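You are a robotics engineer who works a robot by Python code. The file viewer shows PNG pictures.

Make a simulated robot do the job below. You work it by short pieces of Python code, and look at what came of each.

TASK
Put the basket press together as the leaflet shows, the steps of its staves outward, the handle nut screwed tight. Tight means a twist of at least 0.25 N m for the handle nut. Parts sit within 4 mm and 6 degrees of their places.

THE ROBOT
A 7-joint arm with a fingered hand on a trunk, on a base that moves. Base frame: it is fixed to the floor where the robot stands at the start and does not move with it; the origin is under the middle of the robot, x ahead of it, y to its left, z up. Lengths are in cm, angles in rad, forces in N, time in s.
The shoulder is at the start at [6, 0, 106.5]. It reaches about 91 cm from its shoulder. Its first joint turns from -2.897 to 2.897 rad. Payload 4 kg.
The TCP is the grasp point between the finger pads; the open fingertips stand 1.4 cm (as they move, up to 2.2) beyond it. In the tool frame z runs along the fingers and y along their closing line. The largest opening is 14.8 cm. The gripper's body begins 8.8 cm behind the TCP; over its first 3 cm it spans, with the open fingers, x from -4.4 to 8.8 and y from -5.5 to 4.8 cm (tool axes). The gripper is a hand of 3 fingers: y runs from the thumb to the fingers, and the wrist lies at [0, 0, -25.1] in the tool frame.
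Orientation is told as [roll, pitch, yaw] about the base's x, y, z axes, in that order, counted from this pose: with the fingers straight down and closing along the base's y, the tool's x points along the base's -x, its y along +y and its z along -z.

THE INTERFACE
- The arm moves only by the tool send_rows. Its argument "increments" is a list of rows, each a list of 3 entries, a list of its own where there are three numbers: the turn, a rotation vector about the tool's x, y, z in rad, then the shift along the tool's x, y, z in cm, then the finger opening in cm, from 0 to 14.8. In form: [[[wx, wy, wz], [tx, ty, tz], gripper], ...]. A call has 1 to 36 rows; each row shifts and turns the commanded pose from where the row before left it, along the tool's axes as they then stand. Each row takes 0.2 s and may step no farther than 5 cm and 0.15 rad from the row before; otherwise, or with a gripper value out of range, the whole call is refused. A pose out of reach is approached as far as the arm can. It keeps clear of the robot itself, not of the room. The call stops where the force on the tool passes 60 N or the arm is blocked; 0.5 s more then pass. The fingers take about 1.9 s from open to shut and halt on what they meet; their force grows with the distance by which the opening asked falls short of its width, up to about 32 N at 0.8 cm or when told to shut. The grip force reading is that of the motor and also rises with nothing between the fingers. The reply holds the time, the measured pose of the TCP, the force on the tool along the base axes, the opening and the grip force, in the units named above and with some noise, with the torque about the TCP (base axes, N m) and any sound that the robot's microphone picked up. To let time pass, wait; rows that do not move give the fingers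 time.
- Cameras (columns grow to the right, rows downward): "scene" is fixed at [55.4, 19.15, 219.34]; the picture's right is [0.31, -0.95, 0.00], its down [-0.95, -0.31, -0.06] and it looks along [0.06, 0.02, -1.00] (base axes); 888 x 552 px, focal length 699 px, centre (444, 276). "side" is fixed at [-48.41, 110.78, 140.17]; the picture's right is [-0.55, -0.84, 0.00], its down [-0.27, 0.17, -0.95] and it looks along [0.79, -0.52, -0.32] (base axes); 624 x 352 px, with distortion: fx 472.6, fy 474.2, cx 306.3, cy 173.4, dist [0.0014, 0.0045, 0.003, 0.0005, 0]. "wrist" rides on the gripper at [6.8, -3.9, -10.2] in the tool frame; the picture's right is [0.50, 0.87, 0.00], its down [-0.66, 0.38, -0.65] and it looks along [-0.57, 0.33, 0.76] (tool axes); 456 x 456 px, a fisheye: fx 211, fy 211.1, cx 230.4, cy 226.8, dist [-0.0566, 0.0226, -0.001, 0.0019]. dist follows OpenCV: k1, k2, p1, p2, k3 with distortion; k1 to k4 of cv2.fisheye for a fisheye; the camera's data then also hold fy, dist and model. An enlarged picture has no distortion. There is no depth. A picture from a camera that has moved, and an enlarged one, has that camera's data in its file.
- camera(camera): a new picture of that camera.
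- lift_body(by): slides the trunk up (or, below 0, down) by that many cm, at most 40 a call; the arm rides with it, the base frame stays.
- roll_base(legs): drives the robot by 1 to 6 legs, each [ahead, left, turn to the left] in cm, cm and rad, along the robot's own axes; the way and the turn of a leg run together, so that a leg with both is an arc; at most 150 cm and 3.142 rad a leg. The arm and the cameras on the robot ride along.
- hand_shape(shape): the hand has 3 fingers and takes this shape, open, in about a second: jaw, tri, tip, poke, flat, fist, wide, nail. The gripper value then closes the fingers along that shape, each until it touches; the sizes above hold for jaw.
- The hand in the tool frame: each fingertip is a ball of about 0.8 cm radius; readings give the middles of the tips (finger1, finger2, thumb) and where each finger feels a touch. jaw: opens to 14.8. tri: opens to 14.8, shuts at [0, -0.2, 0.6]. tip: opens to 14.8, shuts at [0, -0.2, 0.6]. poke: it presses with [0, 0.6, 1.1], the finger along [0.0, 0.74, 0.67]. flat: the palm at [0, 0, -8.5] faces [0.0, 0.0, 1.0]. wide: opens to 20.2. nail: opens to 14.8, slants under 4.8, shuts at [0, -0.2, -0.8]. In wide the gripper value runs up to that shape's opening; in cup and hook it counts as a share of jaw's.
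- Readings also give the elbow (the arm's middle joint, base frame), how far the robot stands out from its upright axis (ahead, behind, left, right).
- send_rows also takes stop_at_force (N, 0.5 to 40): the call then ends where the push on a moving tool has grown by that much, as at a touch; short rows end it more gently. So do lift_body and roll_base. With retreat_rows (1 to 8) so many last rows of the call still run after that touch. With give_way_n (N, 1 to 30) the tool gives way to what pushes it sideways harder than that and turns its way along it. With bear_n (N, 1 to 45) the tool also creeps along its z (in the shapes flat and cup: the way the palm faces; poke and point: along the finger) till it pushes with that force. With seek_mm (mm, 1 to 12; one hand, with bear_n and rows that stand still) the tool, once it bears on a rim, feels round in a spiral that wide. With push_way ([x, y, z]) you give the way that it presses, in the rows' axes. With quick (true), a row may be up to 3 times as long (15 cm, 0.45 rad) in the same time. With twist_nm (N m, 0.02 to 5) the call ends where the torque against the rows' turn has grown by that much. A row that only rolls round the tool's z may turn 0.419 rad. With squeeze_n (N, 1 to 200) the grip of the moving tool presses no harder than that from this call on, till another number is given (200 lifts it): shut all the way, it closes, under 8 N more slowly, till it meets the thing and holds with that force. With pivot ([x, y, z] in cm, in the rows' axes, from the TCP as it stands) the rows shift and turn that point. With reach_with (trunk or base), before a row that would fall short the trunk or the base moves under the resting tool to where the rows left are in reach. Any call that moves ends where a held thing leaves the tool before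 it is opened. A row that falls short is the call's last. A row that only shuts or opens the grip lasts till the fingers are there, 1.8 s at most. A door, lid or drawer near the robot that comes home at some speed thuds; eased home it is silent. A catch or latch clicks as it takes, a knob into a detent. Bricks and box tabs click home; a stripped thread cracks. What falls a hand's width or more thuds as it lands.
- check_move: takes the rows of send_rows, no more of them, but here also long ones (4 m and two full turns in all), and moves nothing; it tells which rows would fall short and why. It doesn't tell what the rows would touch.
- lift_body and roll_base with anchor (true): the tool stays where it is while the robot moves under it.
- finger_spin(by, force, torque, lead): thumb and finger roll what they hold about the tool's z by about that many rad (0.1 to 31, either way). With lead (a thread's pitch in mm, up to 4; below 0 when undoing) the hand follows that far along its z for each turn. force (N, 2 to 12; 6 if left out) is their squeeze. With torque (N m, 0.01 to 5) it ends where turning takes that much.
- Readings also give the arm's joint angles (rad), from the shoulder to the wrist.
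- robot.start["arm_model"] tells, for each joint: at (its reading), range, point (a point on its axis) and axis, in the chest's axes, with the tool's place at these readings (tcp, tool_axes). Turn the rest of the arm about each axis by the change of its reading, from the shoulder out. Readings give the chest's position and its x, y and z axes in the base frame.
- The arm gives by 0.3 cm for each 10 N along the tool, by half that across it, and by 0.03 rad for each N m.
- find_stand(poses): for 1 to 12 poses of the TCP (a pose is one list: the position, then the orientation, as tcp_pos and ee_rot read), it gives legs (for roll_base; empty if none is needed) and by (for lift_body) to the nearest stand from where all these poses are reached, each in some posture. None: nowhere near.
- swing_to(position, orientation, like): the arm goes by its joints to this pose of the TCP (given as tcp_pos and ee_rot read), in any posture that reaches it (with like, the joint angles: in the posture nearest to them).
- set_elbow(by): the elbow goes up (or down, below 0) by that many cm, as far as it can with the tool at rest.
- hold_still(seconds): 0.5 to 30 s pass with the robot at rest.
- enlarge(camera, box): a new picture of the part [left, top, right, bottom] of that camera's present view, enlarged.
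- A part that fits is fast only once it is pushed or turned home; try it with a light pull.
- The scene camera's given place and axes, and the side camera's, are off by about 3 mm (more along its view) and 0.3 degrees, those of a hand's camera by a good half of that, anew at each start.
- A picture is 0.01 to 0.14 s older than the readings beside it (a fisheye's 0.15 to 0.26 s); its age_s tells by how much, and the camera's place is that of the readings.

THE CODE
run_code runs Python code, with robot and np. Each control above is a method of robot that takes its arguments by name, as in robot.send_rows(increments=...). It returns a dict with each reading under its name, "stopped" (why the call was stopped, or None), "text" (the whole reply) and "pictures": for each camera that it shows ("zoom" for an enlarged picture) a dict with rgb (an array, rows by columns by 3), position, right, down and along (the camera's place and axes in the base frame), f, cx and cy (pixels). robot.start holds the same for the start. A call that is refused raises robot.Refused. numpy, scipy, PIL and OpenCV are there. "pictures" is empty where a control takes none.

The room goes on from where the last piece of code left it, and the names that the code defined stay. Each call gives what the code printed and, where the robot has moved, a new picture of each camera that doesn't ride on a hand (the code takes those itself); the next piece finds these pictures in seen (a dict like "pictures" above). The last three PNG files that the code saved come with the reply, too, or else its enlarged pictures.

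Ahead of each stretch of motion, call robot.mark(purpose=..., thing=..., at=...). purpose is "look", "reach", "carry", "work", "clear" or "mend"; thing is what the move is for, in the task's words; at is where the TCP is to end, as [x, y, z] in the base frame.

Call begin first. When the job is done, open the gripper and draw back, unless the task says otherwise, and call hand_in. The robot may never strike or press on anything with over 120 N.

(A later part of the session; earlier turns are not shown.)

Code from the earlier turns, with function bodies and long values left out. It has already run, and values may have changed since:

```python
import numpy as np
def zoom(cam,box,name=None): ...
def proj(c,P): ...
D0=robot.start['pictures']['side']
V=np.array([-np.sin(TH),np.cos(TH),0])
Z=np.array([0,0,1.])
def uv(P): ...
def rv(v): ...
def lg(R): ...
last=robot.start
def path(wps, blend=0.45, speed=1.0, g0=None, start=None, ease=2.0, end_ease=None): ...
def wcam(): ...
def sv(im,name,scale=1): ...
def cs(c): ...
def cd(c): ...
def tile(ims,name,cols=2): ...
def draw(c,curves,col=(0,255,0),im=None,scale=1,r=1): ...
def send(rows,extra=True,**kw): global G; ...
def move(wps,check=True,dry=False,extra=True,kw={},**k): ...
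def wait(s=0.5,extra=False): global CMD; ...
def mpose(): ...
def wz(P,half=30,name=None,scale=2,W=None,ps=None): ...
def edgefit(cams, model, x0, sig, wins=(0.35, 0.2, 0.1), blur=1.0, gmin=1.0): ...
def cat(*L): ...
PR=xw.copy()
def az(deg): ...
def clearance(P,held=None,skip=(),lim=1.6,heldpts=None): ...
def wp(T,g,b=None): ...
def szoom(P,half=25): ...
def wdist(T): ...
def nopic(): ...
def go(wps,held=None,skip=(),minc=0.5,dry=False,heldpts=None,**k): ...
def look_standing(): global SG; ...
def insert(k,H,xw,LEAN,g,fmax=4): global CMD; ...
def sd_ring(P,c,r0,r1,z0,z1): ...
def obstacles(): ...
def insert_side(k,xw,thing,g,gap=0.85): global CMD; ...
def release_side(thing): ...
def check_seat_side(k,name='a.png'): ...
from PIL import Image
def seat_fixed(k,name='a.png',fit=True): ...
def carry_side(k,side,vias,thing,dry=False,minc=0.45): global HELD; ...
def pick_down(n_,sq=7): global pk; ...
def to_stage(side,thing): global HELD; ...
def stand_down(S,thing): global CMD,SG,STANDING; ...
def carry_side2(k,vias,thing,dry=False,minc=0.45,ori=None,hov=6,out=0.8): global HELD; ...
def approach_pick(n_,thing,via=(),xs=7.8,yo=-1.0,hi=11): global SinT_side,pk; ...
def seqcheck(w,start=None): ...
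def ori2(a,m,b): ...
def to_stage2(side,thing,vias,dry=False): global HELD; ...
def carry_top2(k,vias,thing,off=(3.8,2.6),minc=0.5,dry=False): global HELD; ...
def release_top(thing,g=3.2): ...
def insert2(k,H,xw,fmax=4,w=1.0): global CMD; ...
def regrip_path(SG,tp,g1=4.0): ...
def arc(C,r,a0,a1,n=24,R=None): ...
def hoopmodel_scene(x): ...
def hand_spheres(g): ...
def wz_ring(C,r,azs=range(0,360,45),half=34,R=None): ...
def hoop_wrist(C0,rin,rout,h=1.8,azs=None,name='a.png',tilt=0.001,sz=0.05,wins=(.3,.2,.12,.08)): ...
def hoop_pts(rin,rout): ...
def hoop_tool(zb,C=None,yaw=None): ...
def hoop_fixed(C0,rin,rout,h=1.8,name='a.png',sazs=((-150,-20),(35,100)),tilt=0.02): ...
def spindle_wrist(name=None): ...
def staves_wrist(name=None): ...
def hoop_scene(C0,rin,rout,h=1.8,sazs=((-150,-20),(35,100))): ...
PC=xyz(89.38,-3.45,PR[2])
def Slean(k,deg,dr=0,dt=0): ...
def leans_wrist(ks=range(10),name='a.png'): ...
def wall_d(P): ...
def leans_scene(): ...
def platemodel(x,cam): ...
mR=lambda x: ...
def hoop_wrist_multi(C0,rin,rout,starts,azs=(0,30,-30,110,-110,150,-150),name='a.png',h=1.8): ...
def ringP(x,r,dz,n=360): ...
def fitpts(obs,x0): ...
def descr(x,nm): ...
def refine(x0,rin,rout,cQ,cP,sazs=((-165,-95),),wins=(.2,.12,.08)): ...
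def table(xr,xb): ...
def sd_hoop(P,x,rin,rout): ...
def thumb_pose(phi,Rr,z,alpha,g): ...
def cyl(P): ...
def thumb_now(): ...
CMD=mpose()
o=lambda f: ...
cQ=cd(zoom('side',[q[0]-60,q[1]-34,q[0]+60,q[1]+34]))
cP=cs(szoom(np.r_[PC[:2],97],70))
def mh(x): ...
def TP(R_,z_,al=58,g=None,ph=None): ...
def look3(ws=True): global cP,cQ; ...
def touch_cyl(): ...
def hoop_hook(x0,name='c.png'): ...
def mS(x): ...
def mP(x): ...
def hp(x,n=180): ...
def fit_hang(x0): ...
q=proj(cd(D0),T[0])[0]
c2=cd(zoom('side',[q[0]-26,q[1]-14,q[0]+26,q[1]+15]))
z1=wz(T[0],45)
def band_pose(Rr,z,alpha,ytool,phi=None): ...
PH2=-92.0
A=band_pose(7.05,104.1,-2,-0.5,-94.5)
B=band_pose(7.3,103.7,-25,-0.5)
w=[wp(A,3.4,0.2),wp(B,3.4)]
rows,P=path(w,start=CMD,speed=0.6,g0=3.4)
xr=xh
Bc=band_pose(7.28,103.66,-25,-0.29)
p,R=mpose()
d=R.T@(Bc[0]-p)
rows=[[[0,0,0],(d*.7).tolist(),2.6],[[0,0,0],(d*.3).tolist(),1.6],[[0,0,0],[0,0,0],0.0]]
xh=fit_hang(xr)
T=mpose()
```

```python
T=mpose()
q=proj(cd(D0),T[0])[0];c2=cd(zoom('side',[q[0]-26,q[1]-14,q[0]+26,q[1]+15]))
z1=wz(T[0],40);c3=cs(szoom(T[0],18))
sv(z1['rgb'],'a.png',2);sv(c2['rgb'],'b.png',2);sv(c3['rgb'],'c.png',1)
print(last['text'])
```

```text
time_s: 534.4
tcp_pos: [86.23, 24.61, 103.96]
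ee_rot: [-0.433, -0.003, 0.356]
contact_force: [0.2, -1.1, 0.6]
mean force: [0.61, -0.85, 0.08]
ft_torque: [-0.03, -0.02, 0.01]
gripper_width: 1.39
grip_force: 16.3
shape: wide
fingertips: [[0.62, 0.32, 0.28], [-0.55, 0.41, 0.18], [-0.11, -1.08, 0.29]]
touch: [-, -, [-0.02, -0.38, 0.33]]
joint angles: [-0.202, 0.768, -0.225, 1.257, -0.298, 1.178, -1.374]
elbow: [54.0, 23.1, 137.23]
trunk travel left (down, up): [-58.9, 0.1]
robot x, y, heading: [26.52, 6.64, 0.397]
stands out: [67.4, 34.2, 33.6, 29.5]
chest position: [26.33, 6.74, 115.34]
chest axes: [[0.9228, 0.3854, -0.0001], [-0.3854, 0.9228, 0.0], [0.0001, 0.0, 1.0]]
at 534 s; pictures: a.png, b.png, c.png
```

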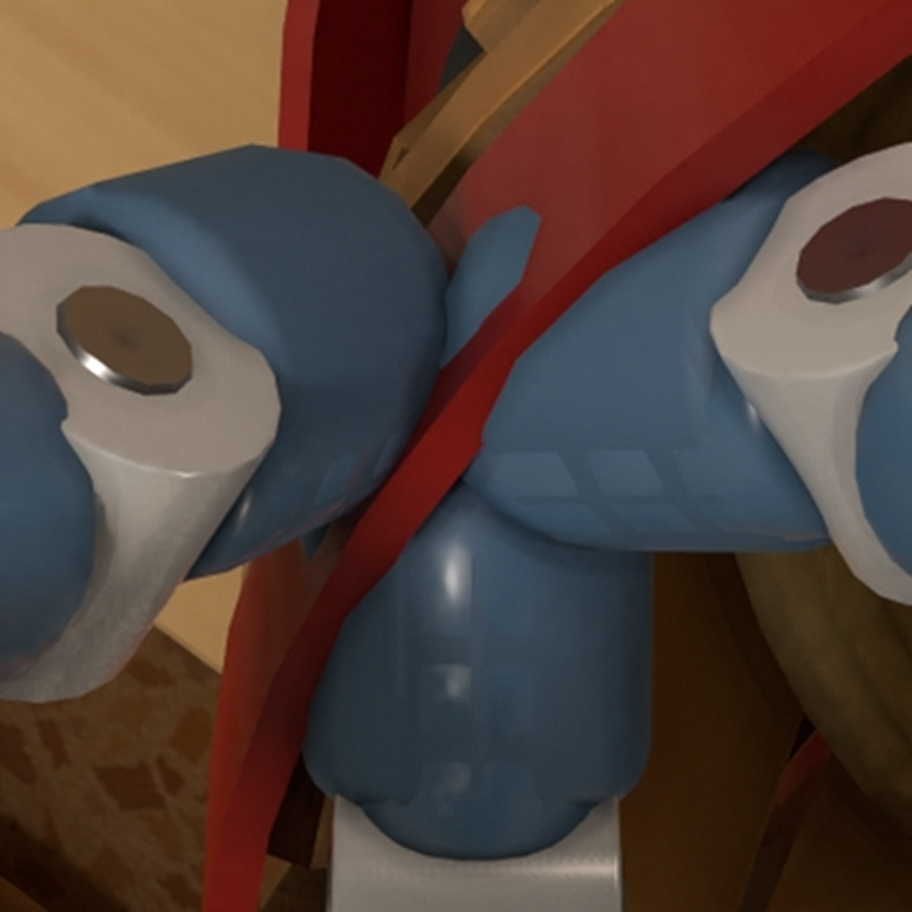

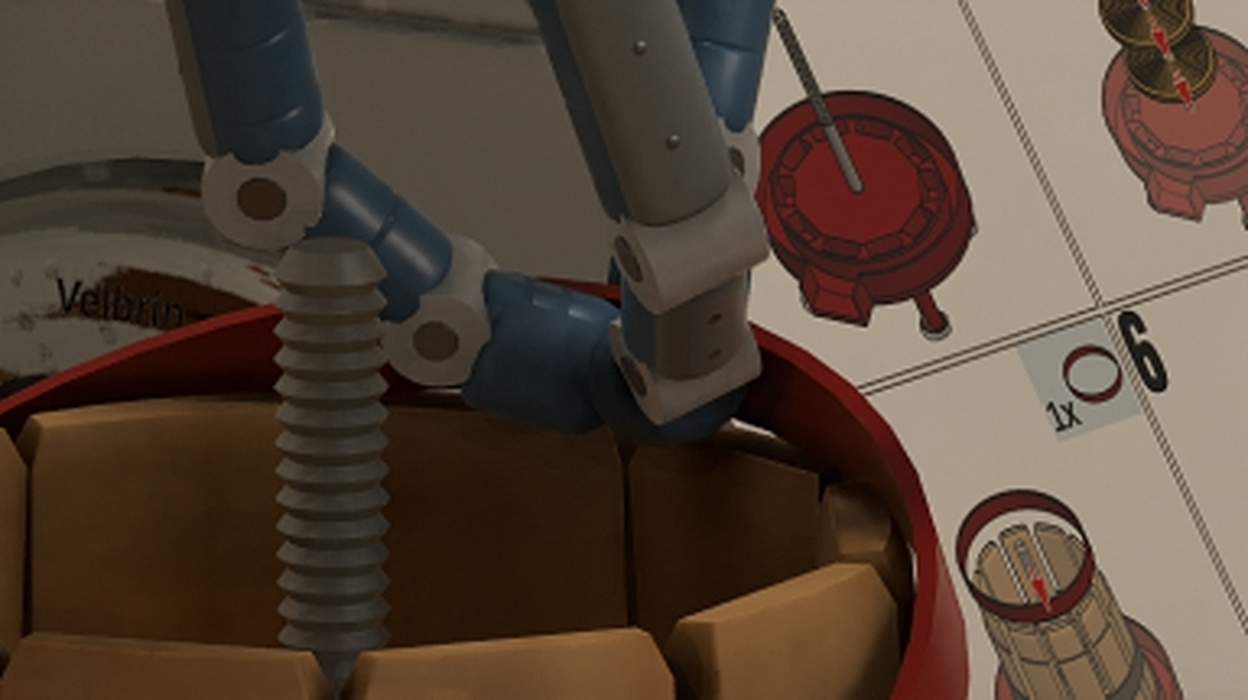

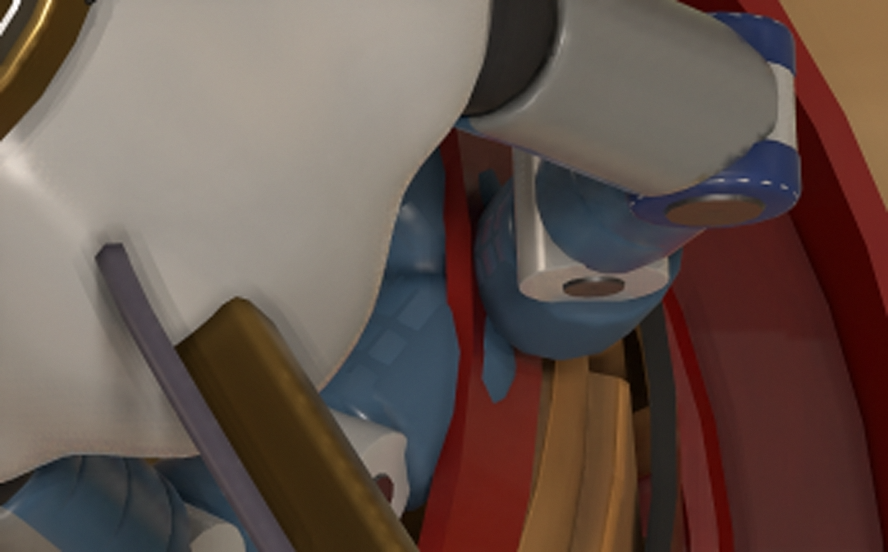

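```python
G0=mpose();gp=G0[0]+G0[1]@[0,-0.22,0.28];print(cyl(gp))
def gpose(P,alpha,phi=None):
    R=thumb_pose(PH2 if phi is None else phi,0,0,alpha,0)[1];return (np.array(P)-R@[0,-0.22,0.28],R)
T1=gpose(gp+1.3*Z,-10)
robot.mark(purpose='mend',thing='red hoop',at=[float(a) for a in T1[0]])
r=move([wp(T1,0.0)],speed=0.35)
wait(0.5)
print(touch_cyl(),last['gripper_width'],last['grip_force'],last['fingertips'])
look3()
```

```text
[  7.03 -92.77 103.81]
t 536.3 | uv [ 89.06 -10.2  105.48] rot [-0.182, -0.004, 0.359] F [-1.3, 0.9, -1.7] T [-0.06, -0.02, 0.01] w 0.97 gf 16.4 
  tips [[0.66, 0.48, 0.33], [-0.48, 0.56, 0.28], [0.02, -0.81, 0.36]] q [-0.03, 0.714, -0.115, 1.234, -0.115, 1.192, -1.548] chest [ 26.92  -3.81 115.34] head 0.22
  >> touch : [None, [-0.21, 0.23, 0.22], [-0.06, -0.35, 0.47]]
   at [ 89.12 -10.17 105.45] meas-cmd [0.07 0.04 0.1 ] [-8. -3.  3.] mrad
t 536.8 | uv [ 89.06 -10.2  105.46] rot [-0.182, -0.002, 0.359] F [-0.7, 0.5, -1.4] T [-0.07, -0.02, -0.01] w 0.97 gf 16.2 
  >> mean force : [-0.25, 1.14, -1.59]
  >> touch : [None, [-0.23, 0.26, 0.23], [0.02, -0.32, 0.44]]
[None, array([  6.52, -90.18, 105.16]), array([  7.12, -92.33, 105.06])] 0.97 16.2 [[0.66, 0.48, 0.33], [-0.48, 0.56, 0.28], [0.02, -0.81, 0.36]]
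at 537 s; pictures: scene, side, a.png, b.png, c.png
```

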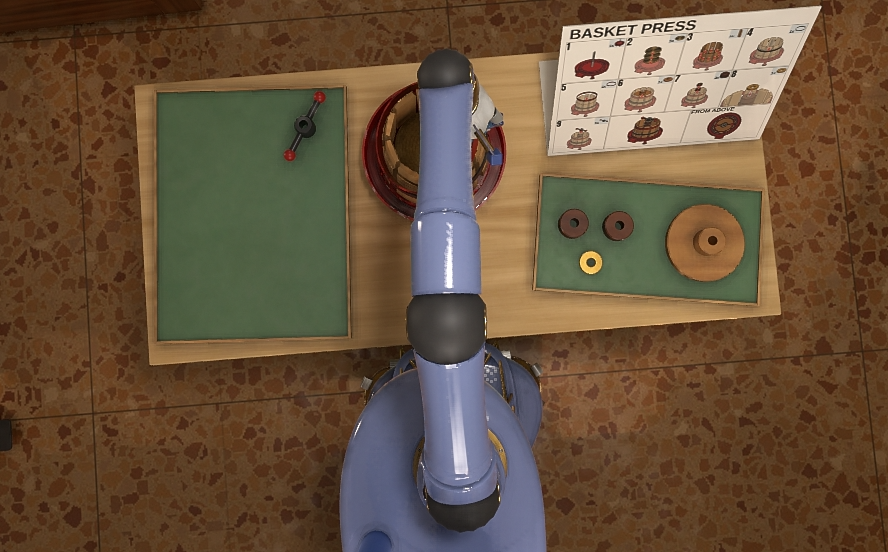

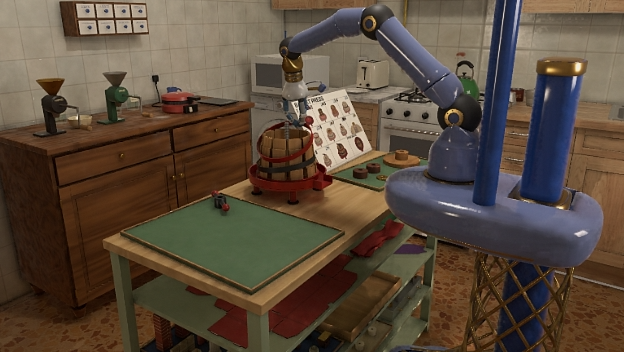

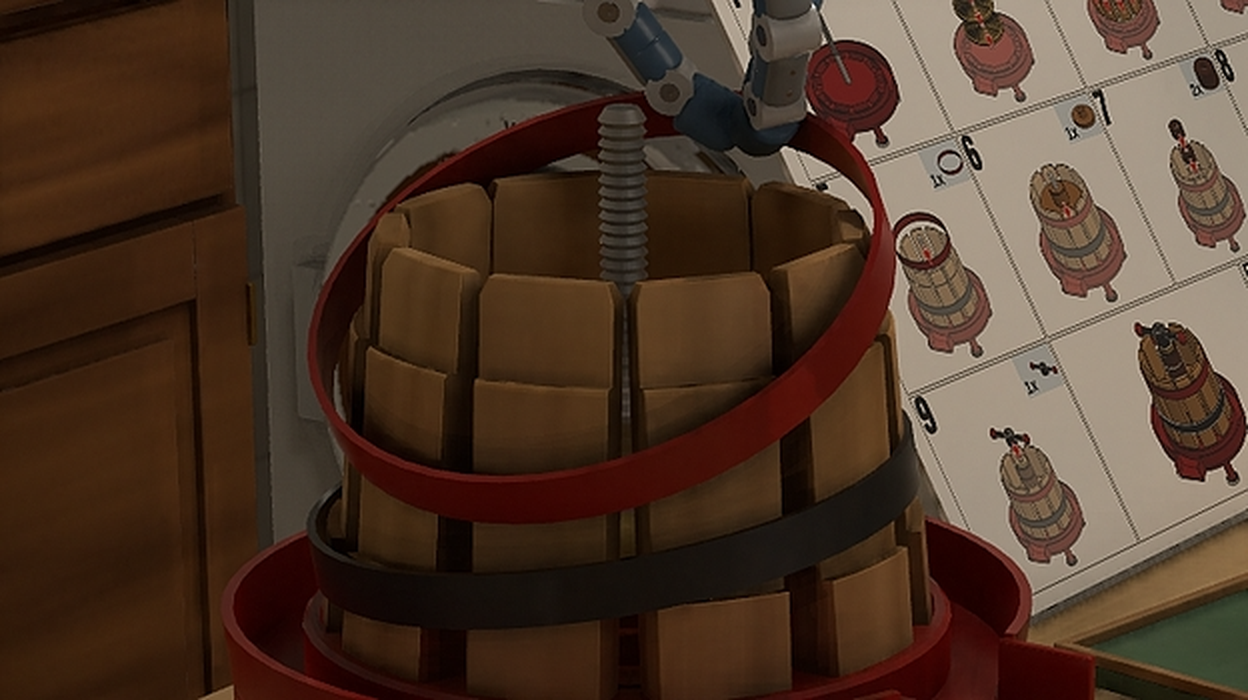

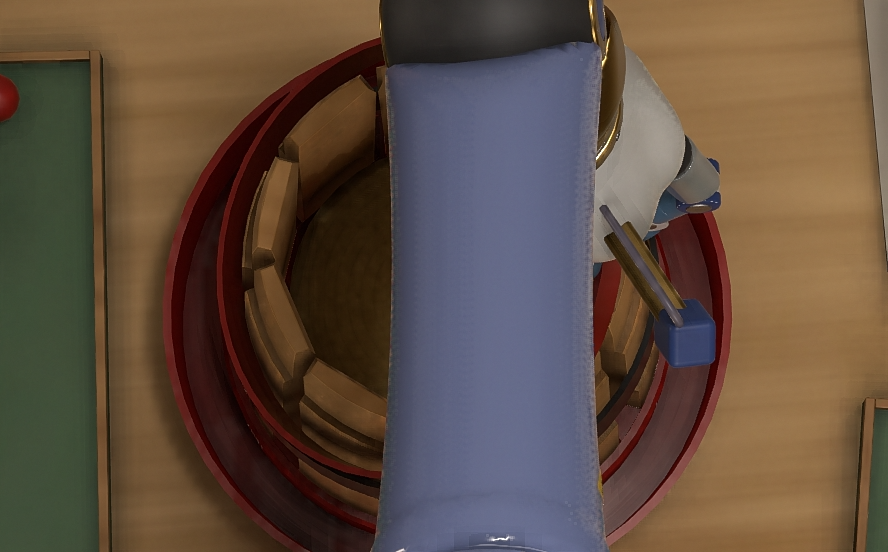

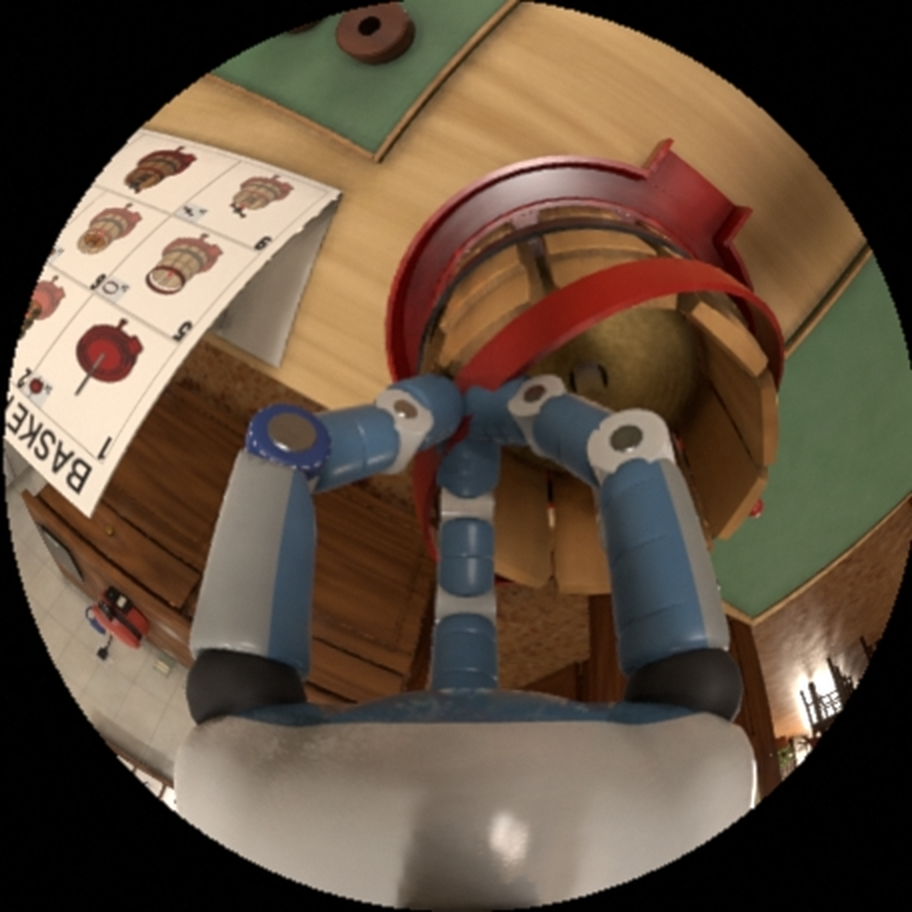

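```python
def fit_hang(x0,prt=True):
    x=x0
    def mS2(x):
        R=rv(np.r_[x[3:5],0]);C=x[:3];B=C-1.8*R[:,2]
        return cat(arc(B,9.7,60,200,50,R),arc(C,9.7,60,200,50,R),arc(B,9.385,-55,-25,12,R),arc(C,9.385,-55,-10,12,R))
    def mP2(x):
        R=rv(np.r_[x[3:5],0]);return cat(arc(x[:3],9.7,40,150,40,R))
    for it in range(3):
        x,e,n=edgefit([cQ],mS2,x,[.1,.1,.3,.03,.03],wins=(.45,.3,.2,.12,.08))
        x,e1,n=edgefit([cP],mP2,x,[.3,.3,.001,1e-4,1e-4],wins=(.15,.08))
    print(e,e1);descr(x,'red')
    for r_,dz in ((9.7,-1.8),(9.385,-1.8),(9.385,0),(9.7,0)):
        c=np.array([cyl(p) for p in ringP(x,r_,dz)]);i=np.argmin(abs(c[:,1]+92));j=np.argmin(c[:,2]);print(r_,dz,c[i],c[j])
    Image.fromarray(draw(cQ,[mS2(x)[0]])).resize((1248,700)).save('b.png')
    return x
xh=fit_hang(xr+np.r_[0,0,1.15,0,0])
T=mpose();print([cyl(T[0]+T[1]@np.array(t)) for t in last['fingertips']])
z1=wz(T[0],40);sv(z1['rgb'],'a.png',2)
O=obstacles();P=hp(xh,360)
print([ (k,O[k](P).min().round(2)) for k in [f'st{i}' for i in range(10)]])
```

```text
0.005 0.004
red bottom centre offset [0.04 0.87] z 99.64 tilt 28.4 low side az 91.1
9.7 -1.8 [  7.67 -91.43 104.25] [ 9.41 87.78 95.04]
9.385 -1.8 [  7.39 -91.42 104.1 ] [ 9.13 87.77 95.19]
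9.385 0 [  6.54 -91.75 105.68] [ 9.98 89.01 96.77]
9.7 0 [  6.82 -91.75 105.83] [10.26 89.   96.62]
[array([  6.36, -98.17, 105.02]), array([  6.25, -87.81, 105.06]), array([  7.59, -92.3 , 105.22])]
[('st0', np.float64(0.12)), ('st1', np.float64(0.15)), ('st2', np.float64(1.03)), ('st3', np.float64(0.97)), ('st4', np.float64(0.27)), ('st5', np.float64(0.27)), ('st6', np.float64(0.13)), ('st7', np.float64(-0.23)), ('st8', np.float64(-0.21)), ('st9', np.float64(0.05))]
at 537 s; pictures: b.png, a.png
```

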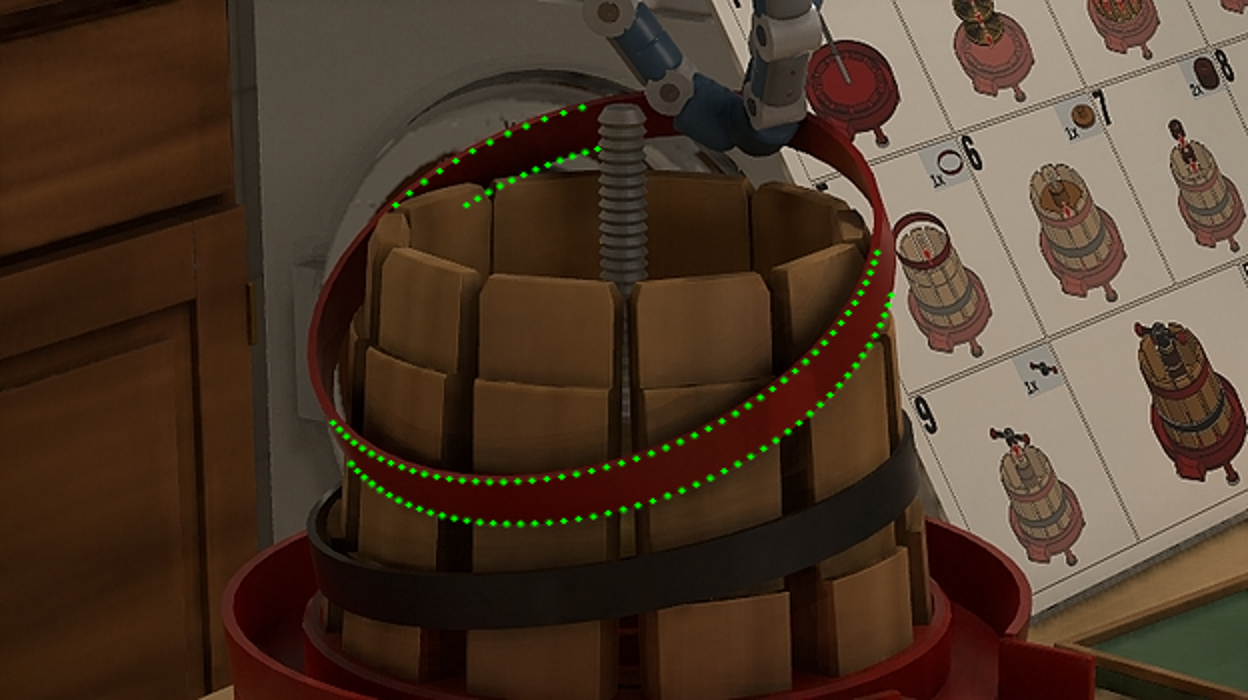

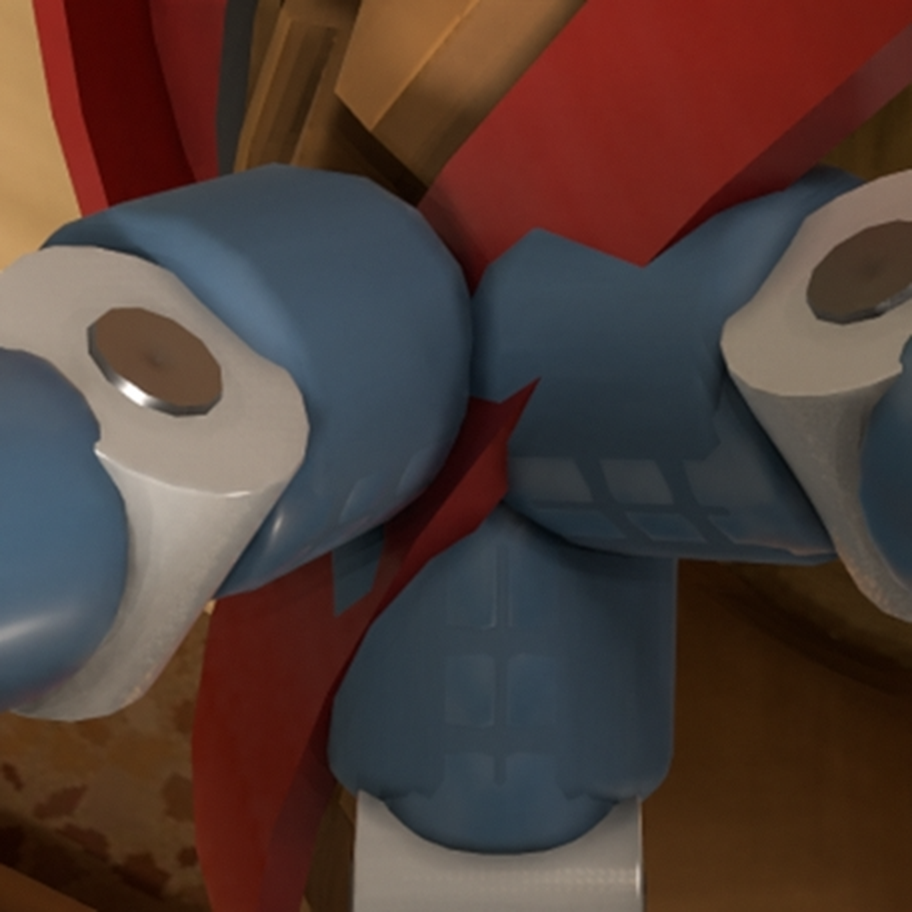

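```python
xr=xh
Tn=mpose();gp=Tn[0]+Tn[1]@[0,-0.15,0.32]
def gpose(P,alpha,phi=None):
    R=thumb_pose(PH2 if phi is None else phi,0,0,alpha,0)[1];return (np.array(P)-R@[0,-0.15,0.32],R)
Lw=np.r_[PC[:2],95.2]+9.15*az(88);e=gp-Lw;e[2]=0;hd=e/np.linalg.norm(e);L0=np.linalg.norm(gp-Lw);a0=np.degrees(np.arcsin((gp-Lw)[2]/L0));print(L0,a0,uv(hd))
def arcp(a,L): return Lw+L*(hd*np.cos(np.radians(a))+Z*np.sin(np.radians(a)))
W1=[gpose(arcp(a,L),al) for a,L,al in ((40,L0,-24),(50,L0+.1,-37),(60,L0+.3,-48),(70,L0+.6,-57),(78,L0+1.0,-62))]
print([round(wdist(T),1) for T in W1],[uv(T[0]).round(1) for T in W1])
w=[wp(T,0.0) for T in W1]
P=go(w,speed=0.45,dry=True,skip=('hoopR',))
# hoop clearance on the way
O=obstacles()
for a,L in ((40,L0),(50,L0+.1),(60,L0+.3),(70,L0+.6),(78,L0+1.0)):
    g_=arcp(a,L);best=None
    for t in np.arange(20,95,0.5):
        Rh=rv(np.cross(Z,-hd)*np.radians(t));C=g_-Rh@(hd*9.54)+Rh@(Z*0.65);x=np.r_[C,lg(Rh)[:2]]
        Pp=hp(x,120);d=min(O[f'st{k}'](Pp).min() for k in range(10))
        if t>a-12 and d<-0.22: break
        best=(t,round(d,2),round(float(O['spindle'](Pp).min()),1),round(float(O['hoopB'](Pp).min()),1),Pp[:,2].min().round(1))
    print(a,best)
```

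```text
18.91087100193115 31.722110822097626 [-0.04 -1.    0.  ]
[58.9, 60.1, 61.6, 63.3, 64.8] [array([ 89.2,  -8.5, 107.6]), array([ 89.3,  -6.2, 109.9]), array([ 89.4,  -3.6, 111.9]), array([ 89.5,  -0.6, 113.6]), array([ 89.6,   1.9, 114.7])]
17 rows; near: {'hand-st2': (1.58, 0.01), 'hand-st3': (1.54, 0.01)}
ok 17 rows
40 (np.float64(37.0), np.float64(-0.21), 4.2, 1.4, np.float64(94.9))
50 (np.float64(46.5), np.float64(-0.2), 3.8, 1.6, np.float64(95.0))
60 (np.float64(56.0), np.float64(-0.19), 4.6, 1.8, np.float64(95.2))
70 (np.float64(66.0), np.float64(-0.2), 6.5, 2.1, np.float64(95.5))
78 (np.float64(74.0), np.float64(-0.19), 8.3, 2.4, np.float64(95.9))
at 537 s; pictures: scene, side
```

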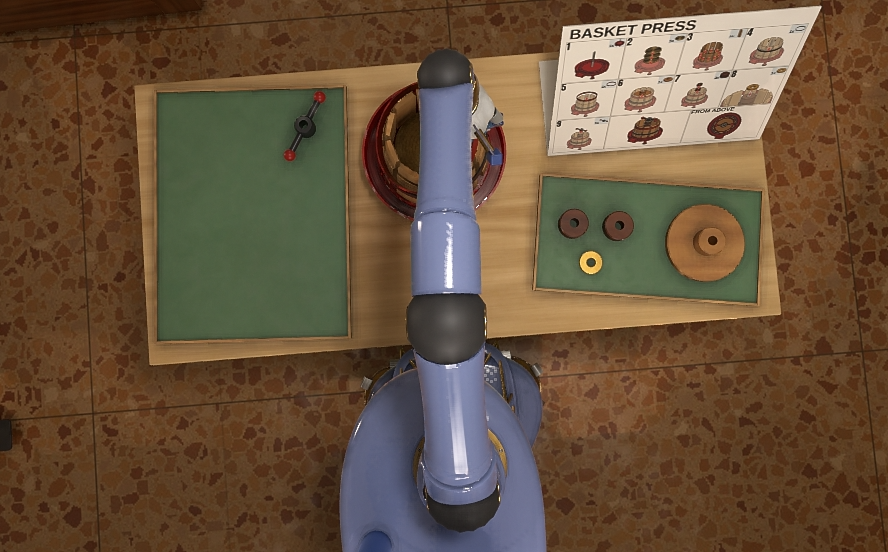

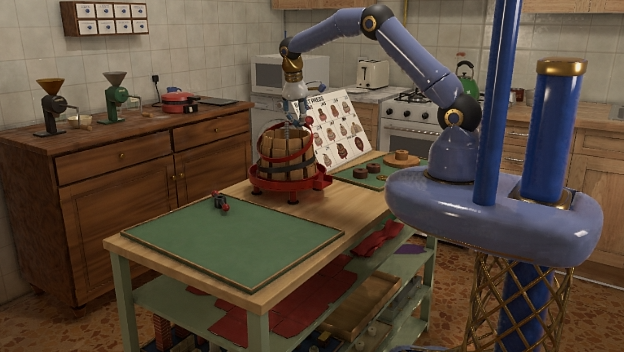

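```python
robot.mark(purpose='mend',thing='red hoop',at=[float(a) for a in W1[-1][0]])
r=go(w,speed=0.45,skip=('hoopR',))
wait(0.5)
print(touch_cyl(),last['gripper_width'],last['grip_force'],last['fingertips'])
q=proj(cd(D0),PR[:3]+Z*15+V*4)[0];cQ=cd(zoom('side',[q[0]-80,q[1]-45,q[0]+80,q[1]+45]));sv(cQ['rgb'],'a.png',2)
cP=cs(szoom(np.r_[PC[:2],97],80));sv(cP['rgb'],'b.png',1);W=wcam();sv(W['rgb'],'c.png',2)
```

```text
17 rows; near: {'hand-st2': (1.58, 0.01), 'hand-st3': (1.54, 0.01)}
t 538.8 | uv [ 89.29  -7.59 108.92] rot [-0.537, 0.003, 0.358] F [-1.0, 0.2, -0.7] T [0.04, -0.02, 0.05] w 0.0 gf 6.6 | STOP: stopped in row 9: the held thing left the tool; the commanded pose is now the measured one
  tips [[0.74, 0.41, 0.63], [-0.56, 0.37, 0.73], [-0.04, -0.68, 0.57]] q [-0.304, 0.77, -0.276, 1.143, -0.347, 1.344, -1.34] chest [ 27.01  -3.93 115.53] head 0.21
t 539.4 | uv [ 89.2   -7.48 109.03] rot [-0.537, 0.002, 0.355] F [-1.0, 0.9, -0.2] T [0.03, -0.01, -0.05] w 0.0 gf 16.2 
  >> mean force : [0.13, -0.21, 0.37]
None 0.0 16.2 [[0.56, 0.31, 0.47], [-0.49, 0.33, 0.54], [-0.03, -0.34, 0.53]]
at 539 s; pictures: scene, side, a.png, b.png, c.png
```

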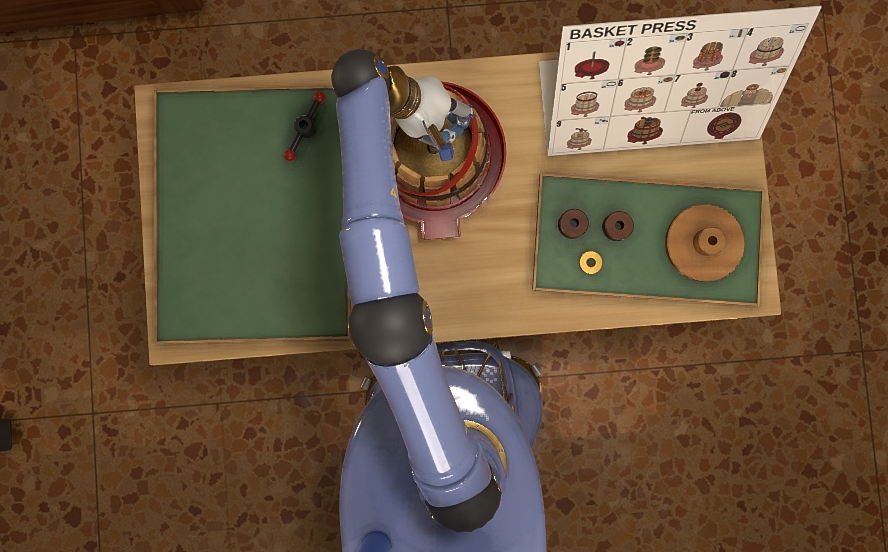

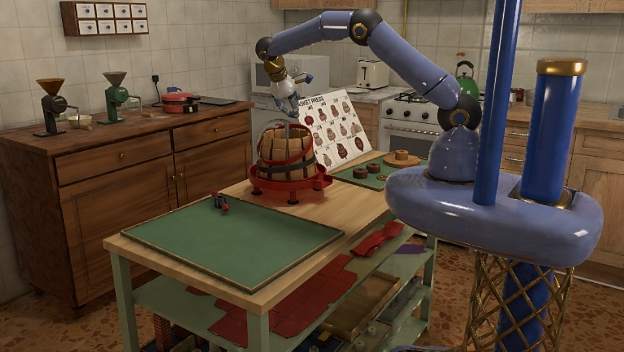

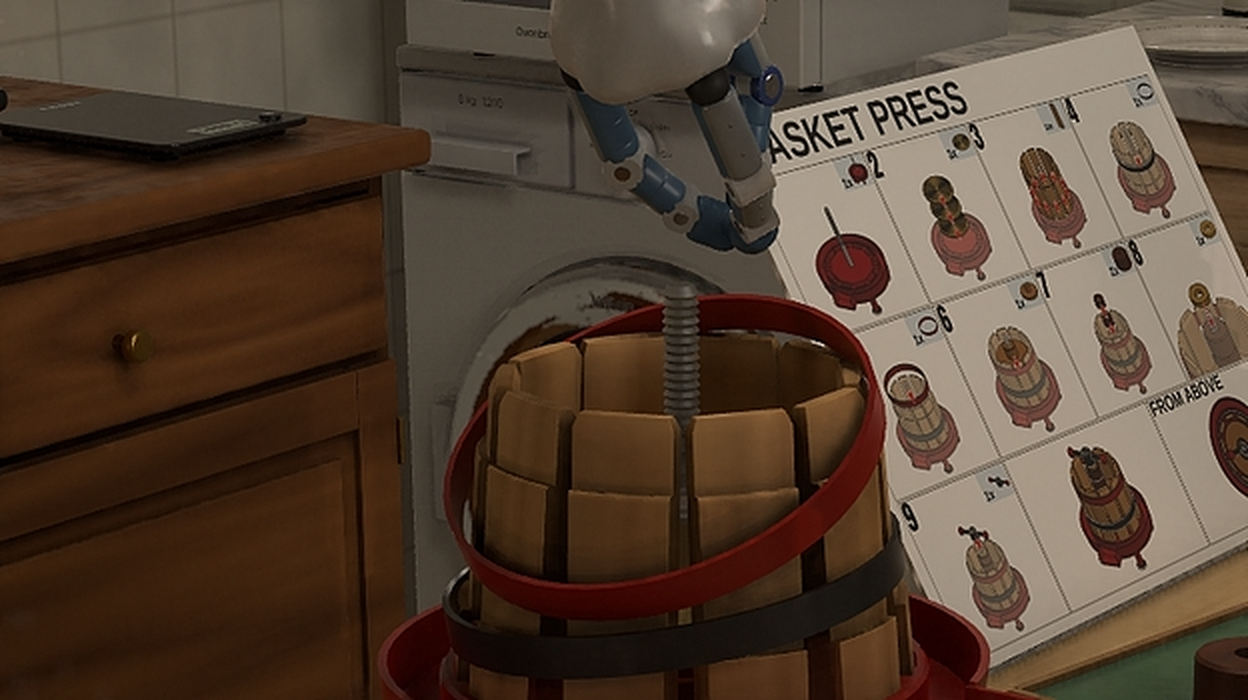

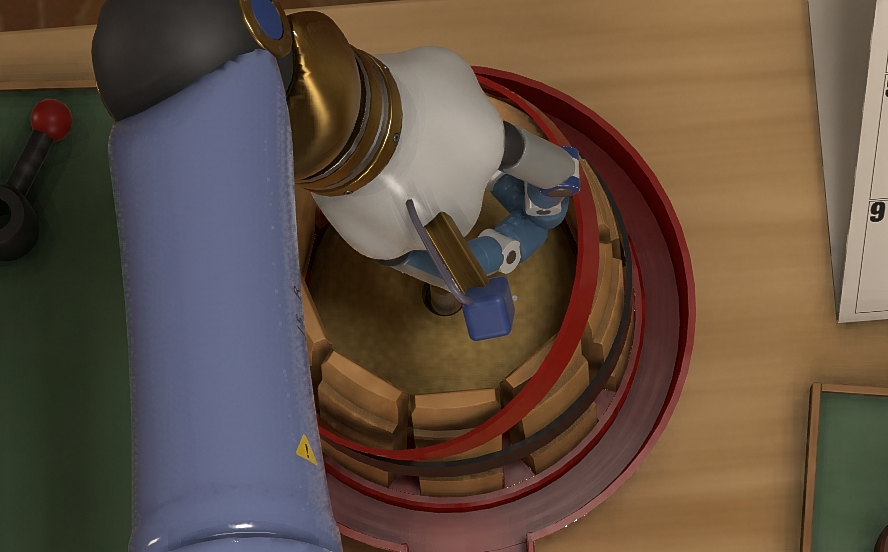

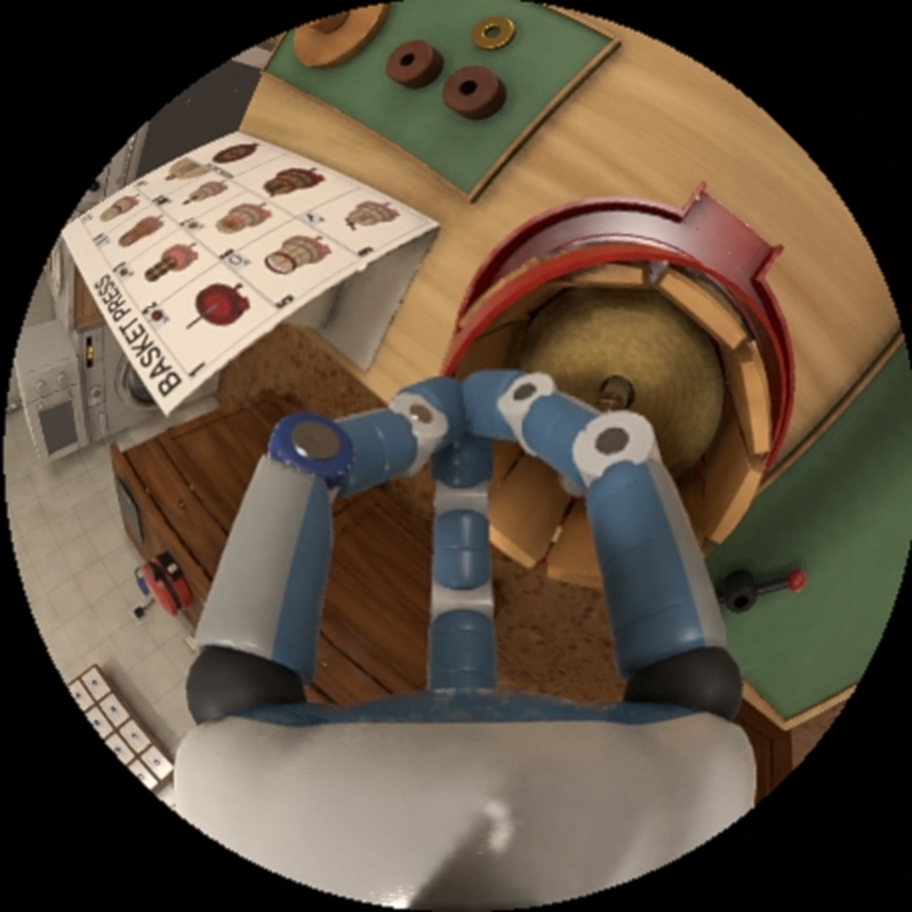

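```python
look3(False)
def fit_hang(x0,sc=((-175,-110),(-70,-30))):
    x=x0
    def mP2(x):
        R=rv(np.r_[x[3:5],0]);C=x[:3];return cat(*[arc(C,9.385,a,b,30,R) for a,b in sc],*[arc(C-1.8*R[:,2],9.7,a,b,30,R) for a,b in sc[:1]])
    for it in range(3):
        x,e,n=edgefit([cQ],mS,x,[.1,.1,.3,.03,.03],wins=(.45,.3,.2,.12,.08))
        x,e1,n=edgefit([cP],mP2,x,[.3,.3,.001,1e-4,1e-4],wins=(.15,.08))
    print(e,e1);descr(x,'red')
    for r_,dz in ((9.7,-1.8),(9.385,-1.8),(9.385,0),(9.7,0)):
        c=np.array([cyl(p) for p in ringP(x,r_,dz)]);i=np.argmin(abs(c[:,1]+90));j=np.argmin(c[:,2]);print(r_,dz,c[i],c[j])
    Image.fromarray(draw(cQ,[mS(x)[0]])).resize((1248,700)).save('a.png');Image.fromarray(draw(cP,[mP2(x)[0]])).save('b.png')
    return x
xh=fit_hang(xr-np.r_[0,0,.95,0,0])
O=obstacles();P=hp(xh,360)
print([ (k,float(O[k](P).min().round(2))) for k in [f'st{i}' for i in range(10)]+['hoopB']])
```

```text
0.006 0.008
red bottom centre offset [0.02 0.9 ] z 98.63 tilt 28.0 low side az 88.9
9.7 -1.8 [  7.67 -89.99 103.17] [ 9.47 87.17 94.08]
9.385 -1.8 [  7.39 -89.98 103.03] [ 9.19 86.15 94.23]
9.385 0 [  6.55 -89.84 104.62] [10.03 86.38 95.82]
9.7 0 [  6.82 -89.85 104.76] [10.31 87.31 95.67]
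[('st0', -0.05), ('st1', -0.4), ('st2', -0.06), ('st3', 0.02), ('st4', -0.28), ('st5', 0.06), ('st6', 0.15), ('st7', -0.22), ('st8', -0.25), ('st9', -0.03), ('hoopB', 0.54)]
at 539 s; pictures: a.png, b.png
```

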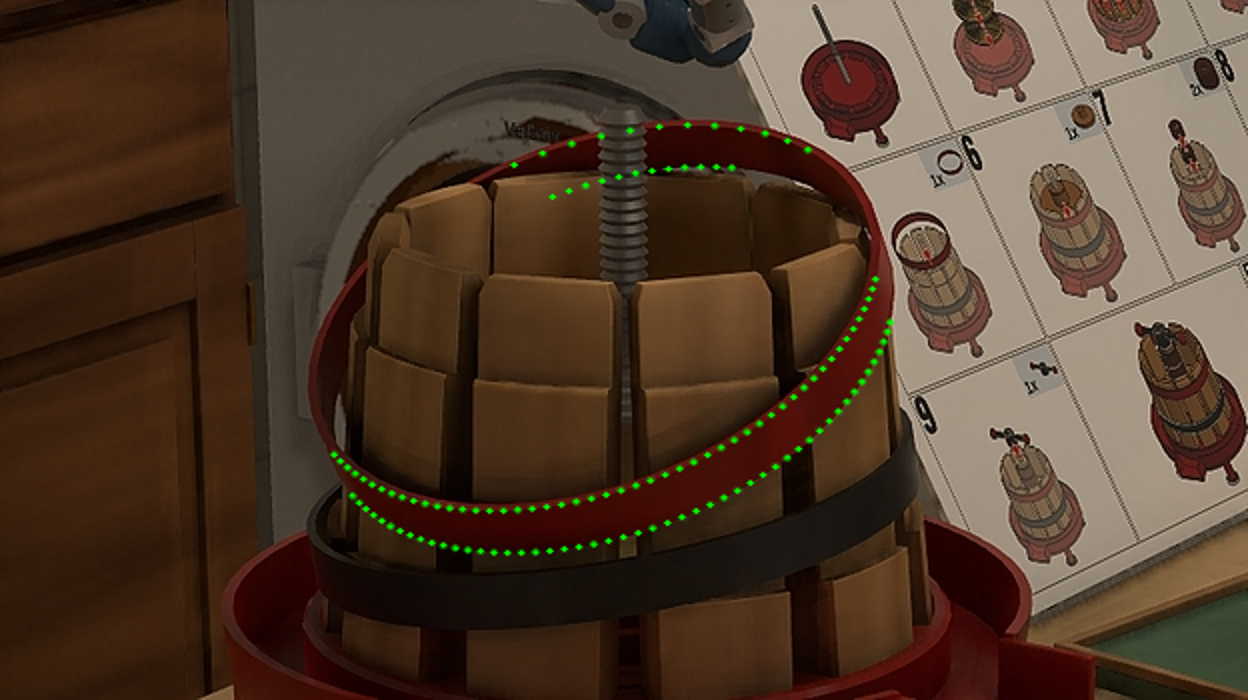

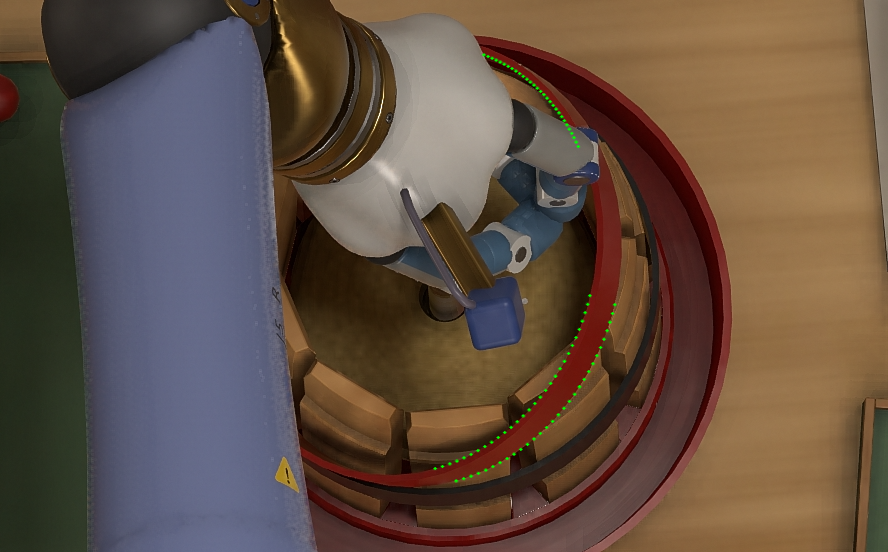

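```python
xr=xh;PH=-89.4
w=[wp(TP(9.0,107.6,0,4.0),4.0,0.45),wp(TP(9.9,104.4,26,5.0),5.0,0.45),wp(TP(8.95,102.5,30,4.6),4.6)]
robot.mark(purpose='mend',thing='red hoop',at=[float(a) for a in w[-1][0]])
P=go(w,speed=0.7,dry=True)
r=go(w,speed=0.7,minc=-0.2,kw=dict(squeeze_n=8))
wait(0.5)
T=mpose();print([cyl(T[0]+T[1]@np.array(t)) for t in last['fingertips']],touch_cyl())
look3()
```

```text
14 rows; near: {'hand-hoopR': (0.39, 1.0), 'hand-st2': (-0.09, 1.0), 'hand-st3': (-0.03, 1.0)}
ok 14 rows
14 rows; near: {'hand-hoopR': (0.39, 1.0), 'hand-st2': (-0.09, 1.0), 'hand-st3': (-0.03, 1.0)}
t 542.6 | uv [ 89.42  -9.91 104.77] rot [0.524, -0.004, 0.396] F [0.4, 0.3, 0.8] T [0.0, 0.02, -0.02] w 4.6 gf 0.1 
  tips [[2.69, 1.68, 0.62], [-2.66, 1.58, 0.54], [0.06, -3.15, 0.58]] q [0.393, 0.86, 0.141, 1.082, 0.4, 1.379, -1.976] chest [ 26.94  -3.73 115.46] head 0.22
   at [ 89.38  -9.86 104.69] meas-cmd [-0.07  0.15  0.12] [-1. -3. -6.] mrad
t 543.1 | uv [ 89.44  -9.97 104.73] rot [0.524, -0.002, 0.396] F [0.0, 0.1, -0.6] T [0.0, 0.0, -0.02] w 4.59 gf 0.0 
  >> mean force : [-0.05, -0.2, -0.25]
[array([   5.43, -119.53,  104.95]), array([  5.52, -61.  , 104.98]), array([  8.92, -90.15, 102.58])] None
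at 543 s; pictures: scene, side, a.png, b.png, c.png
```

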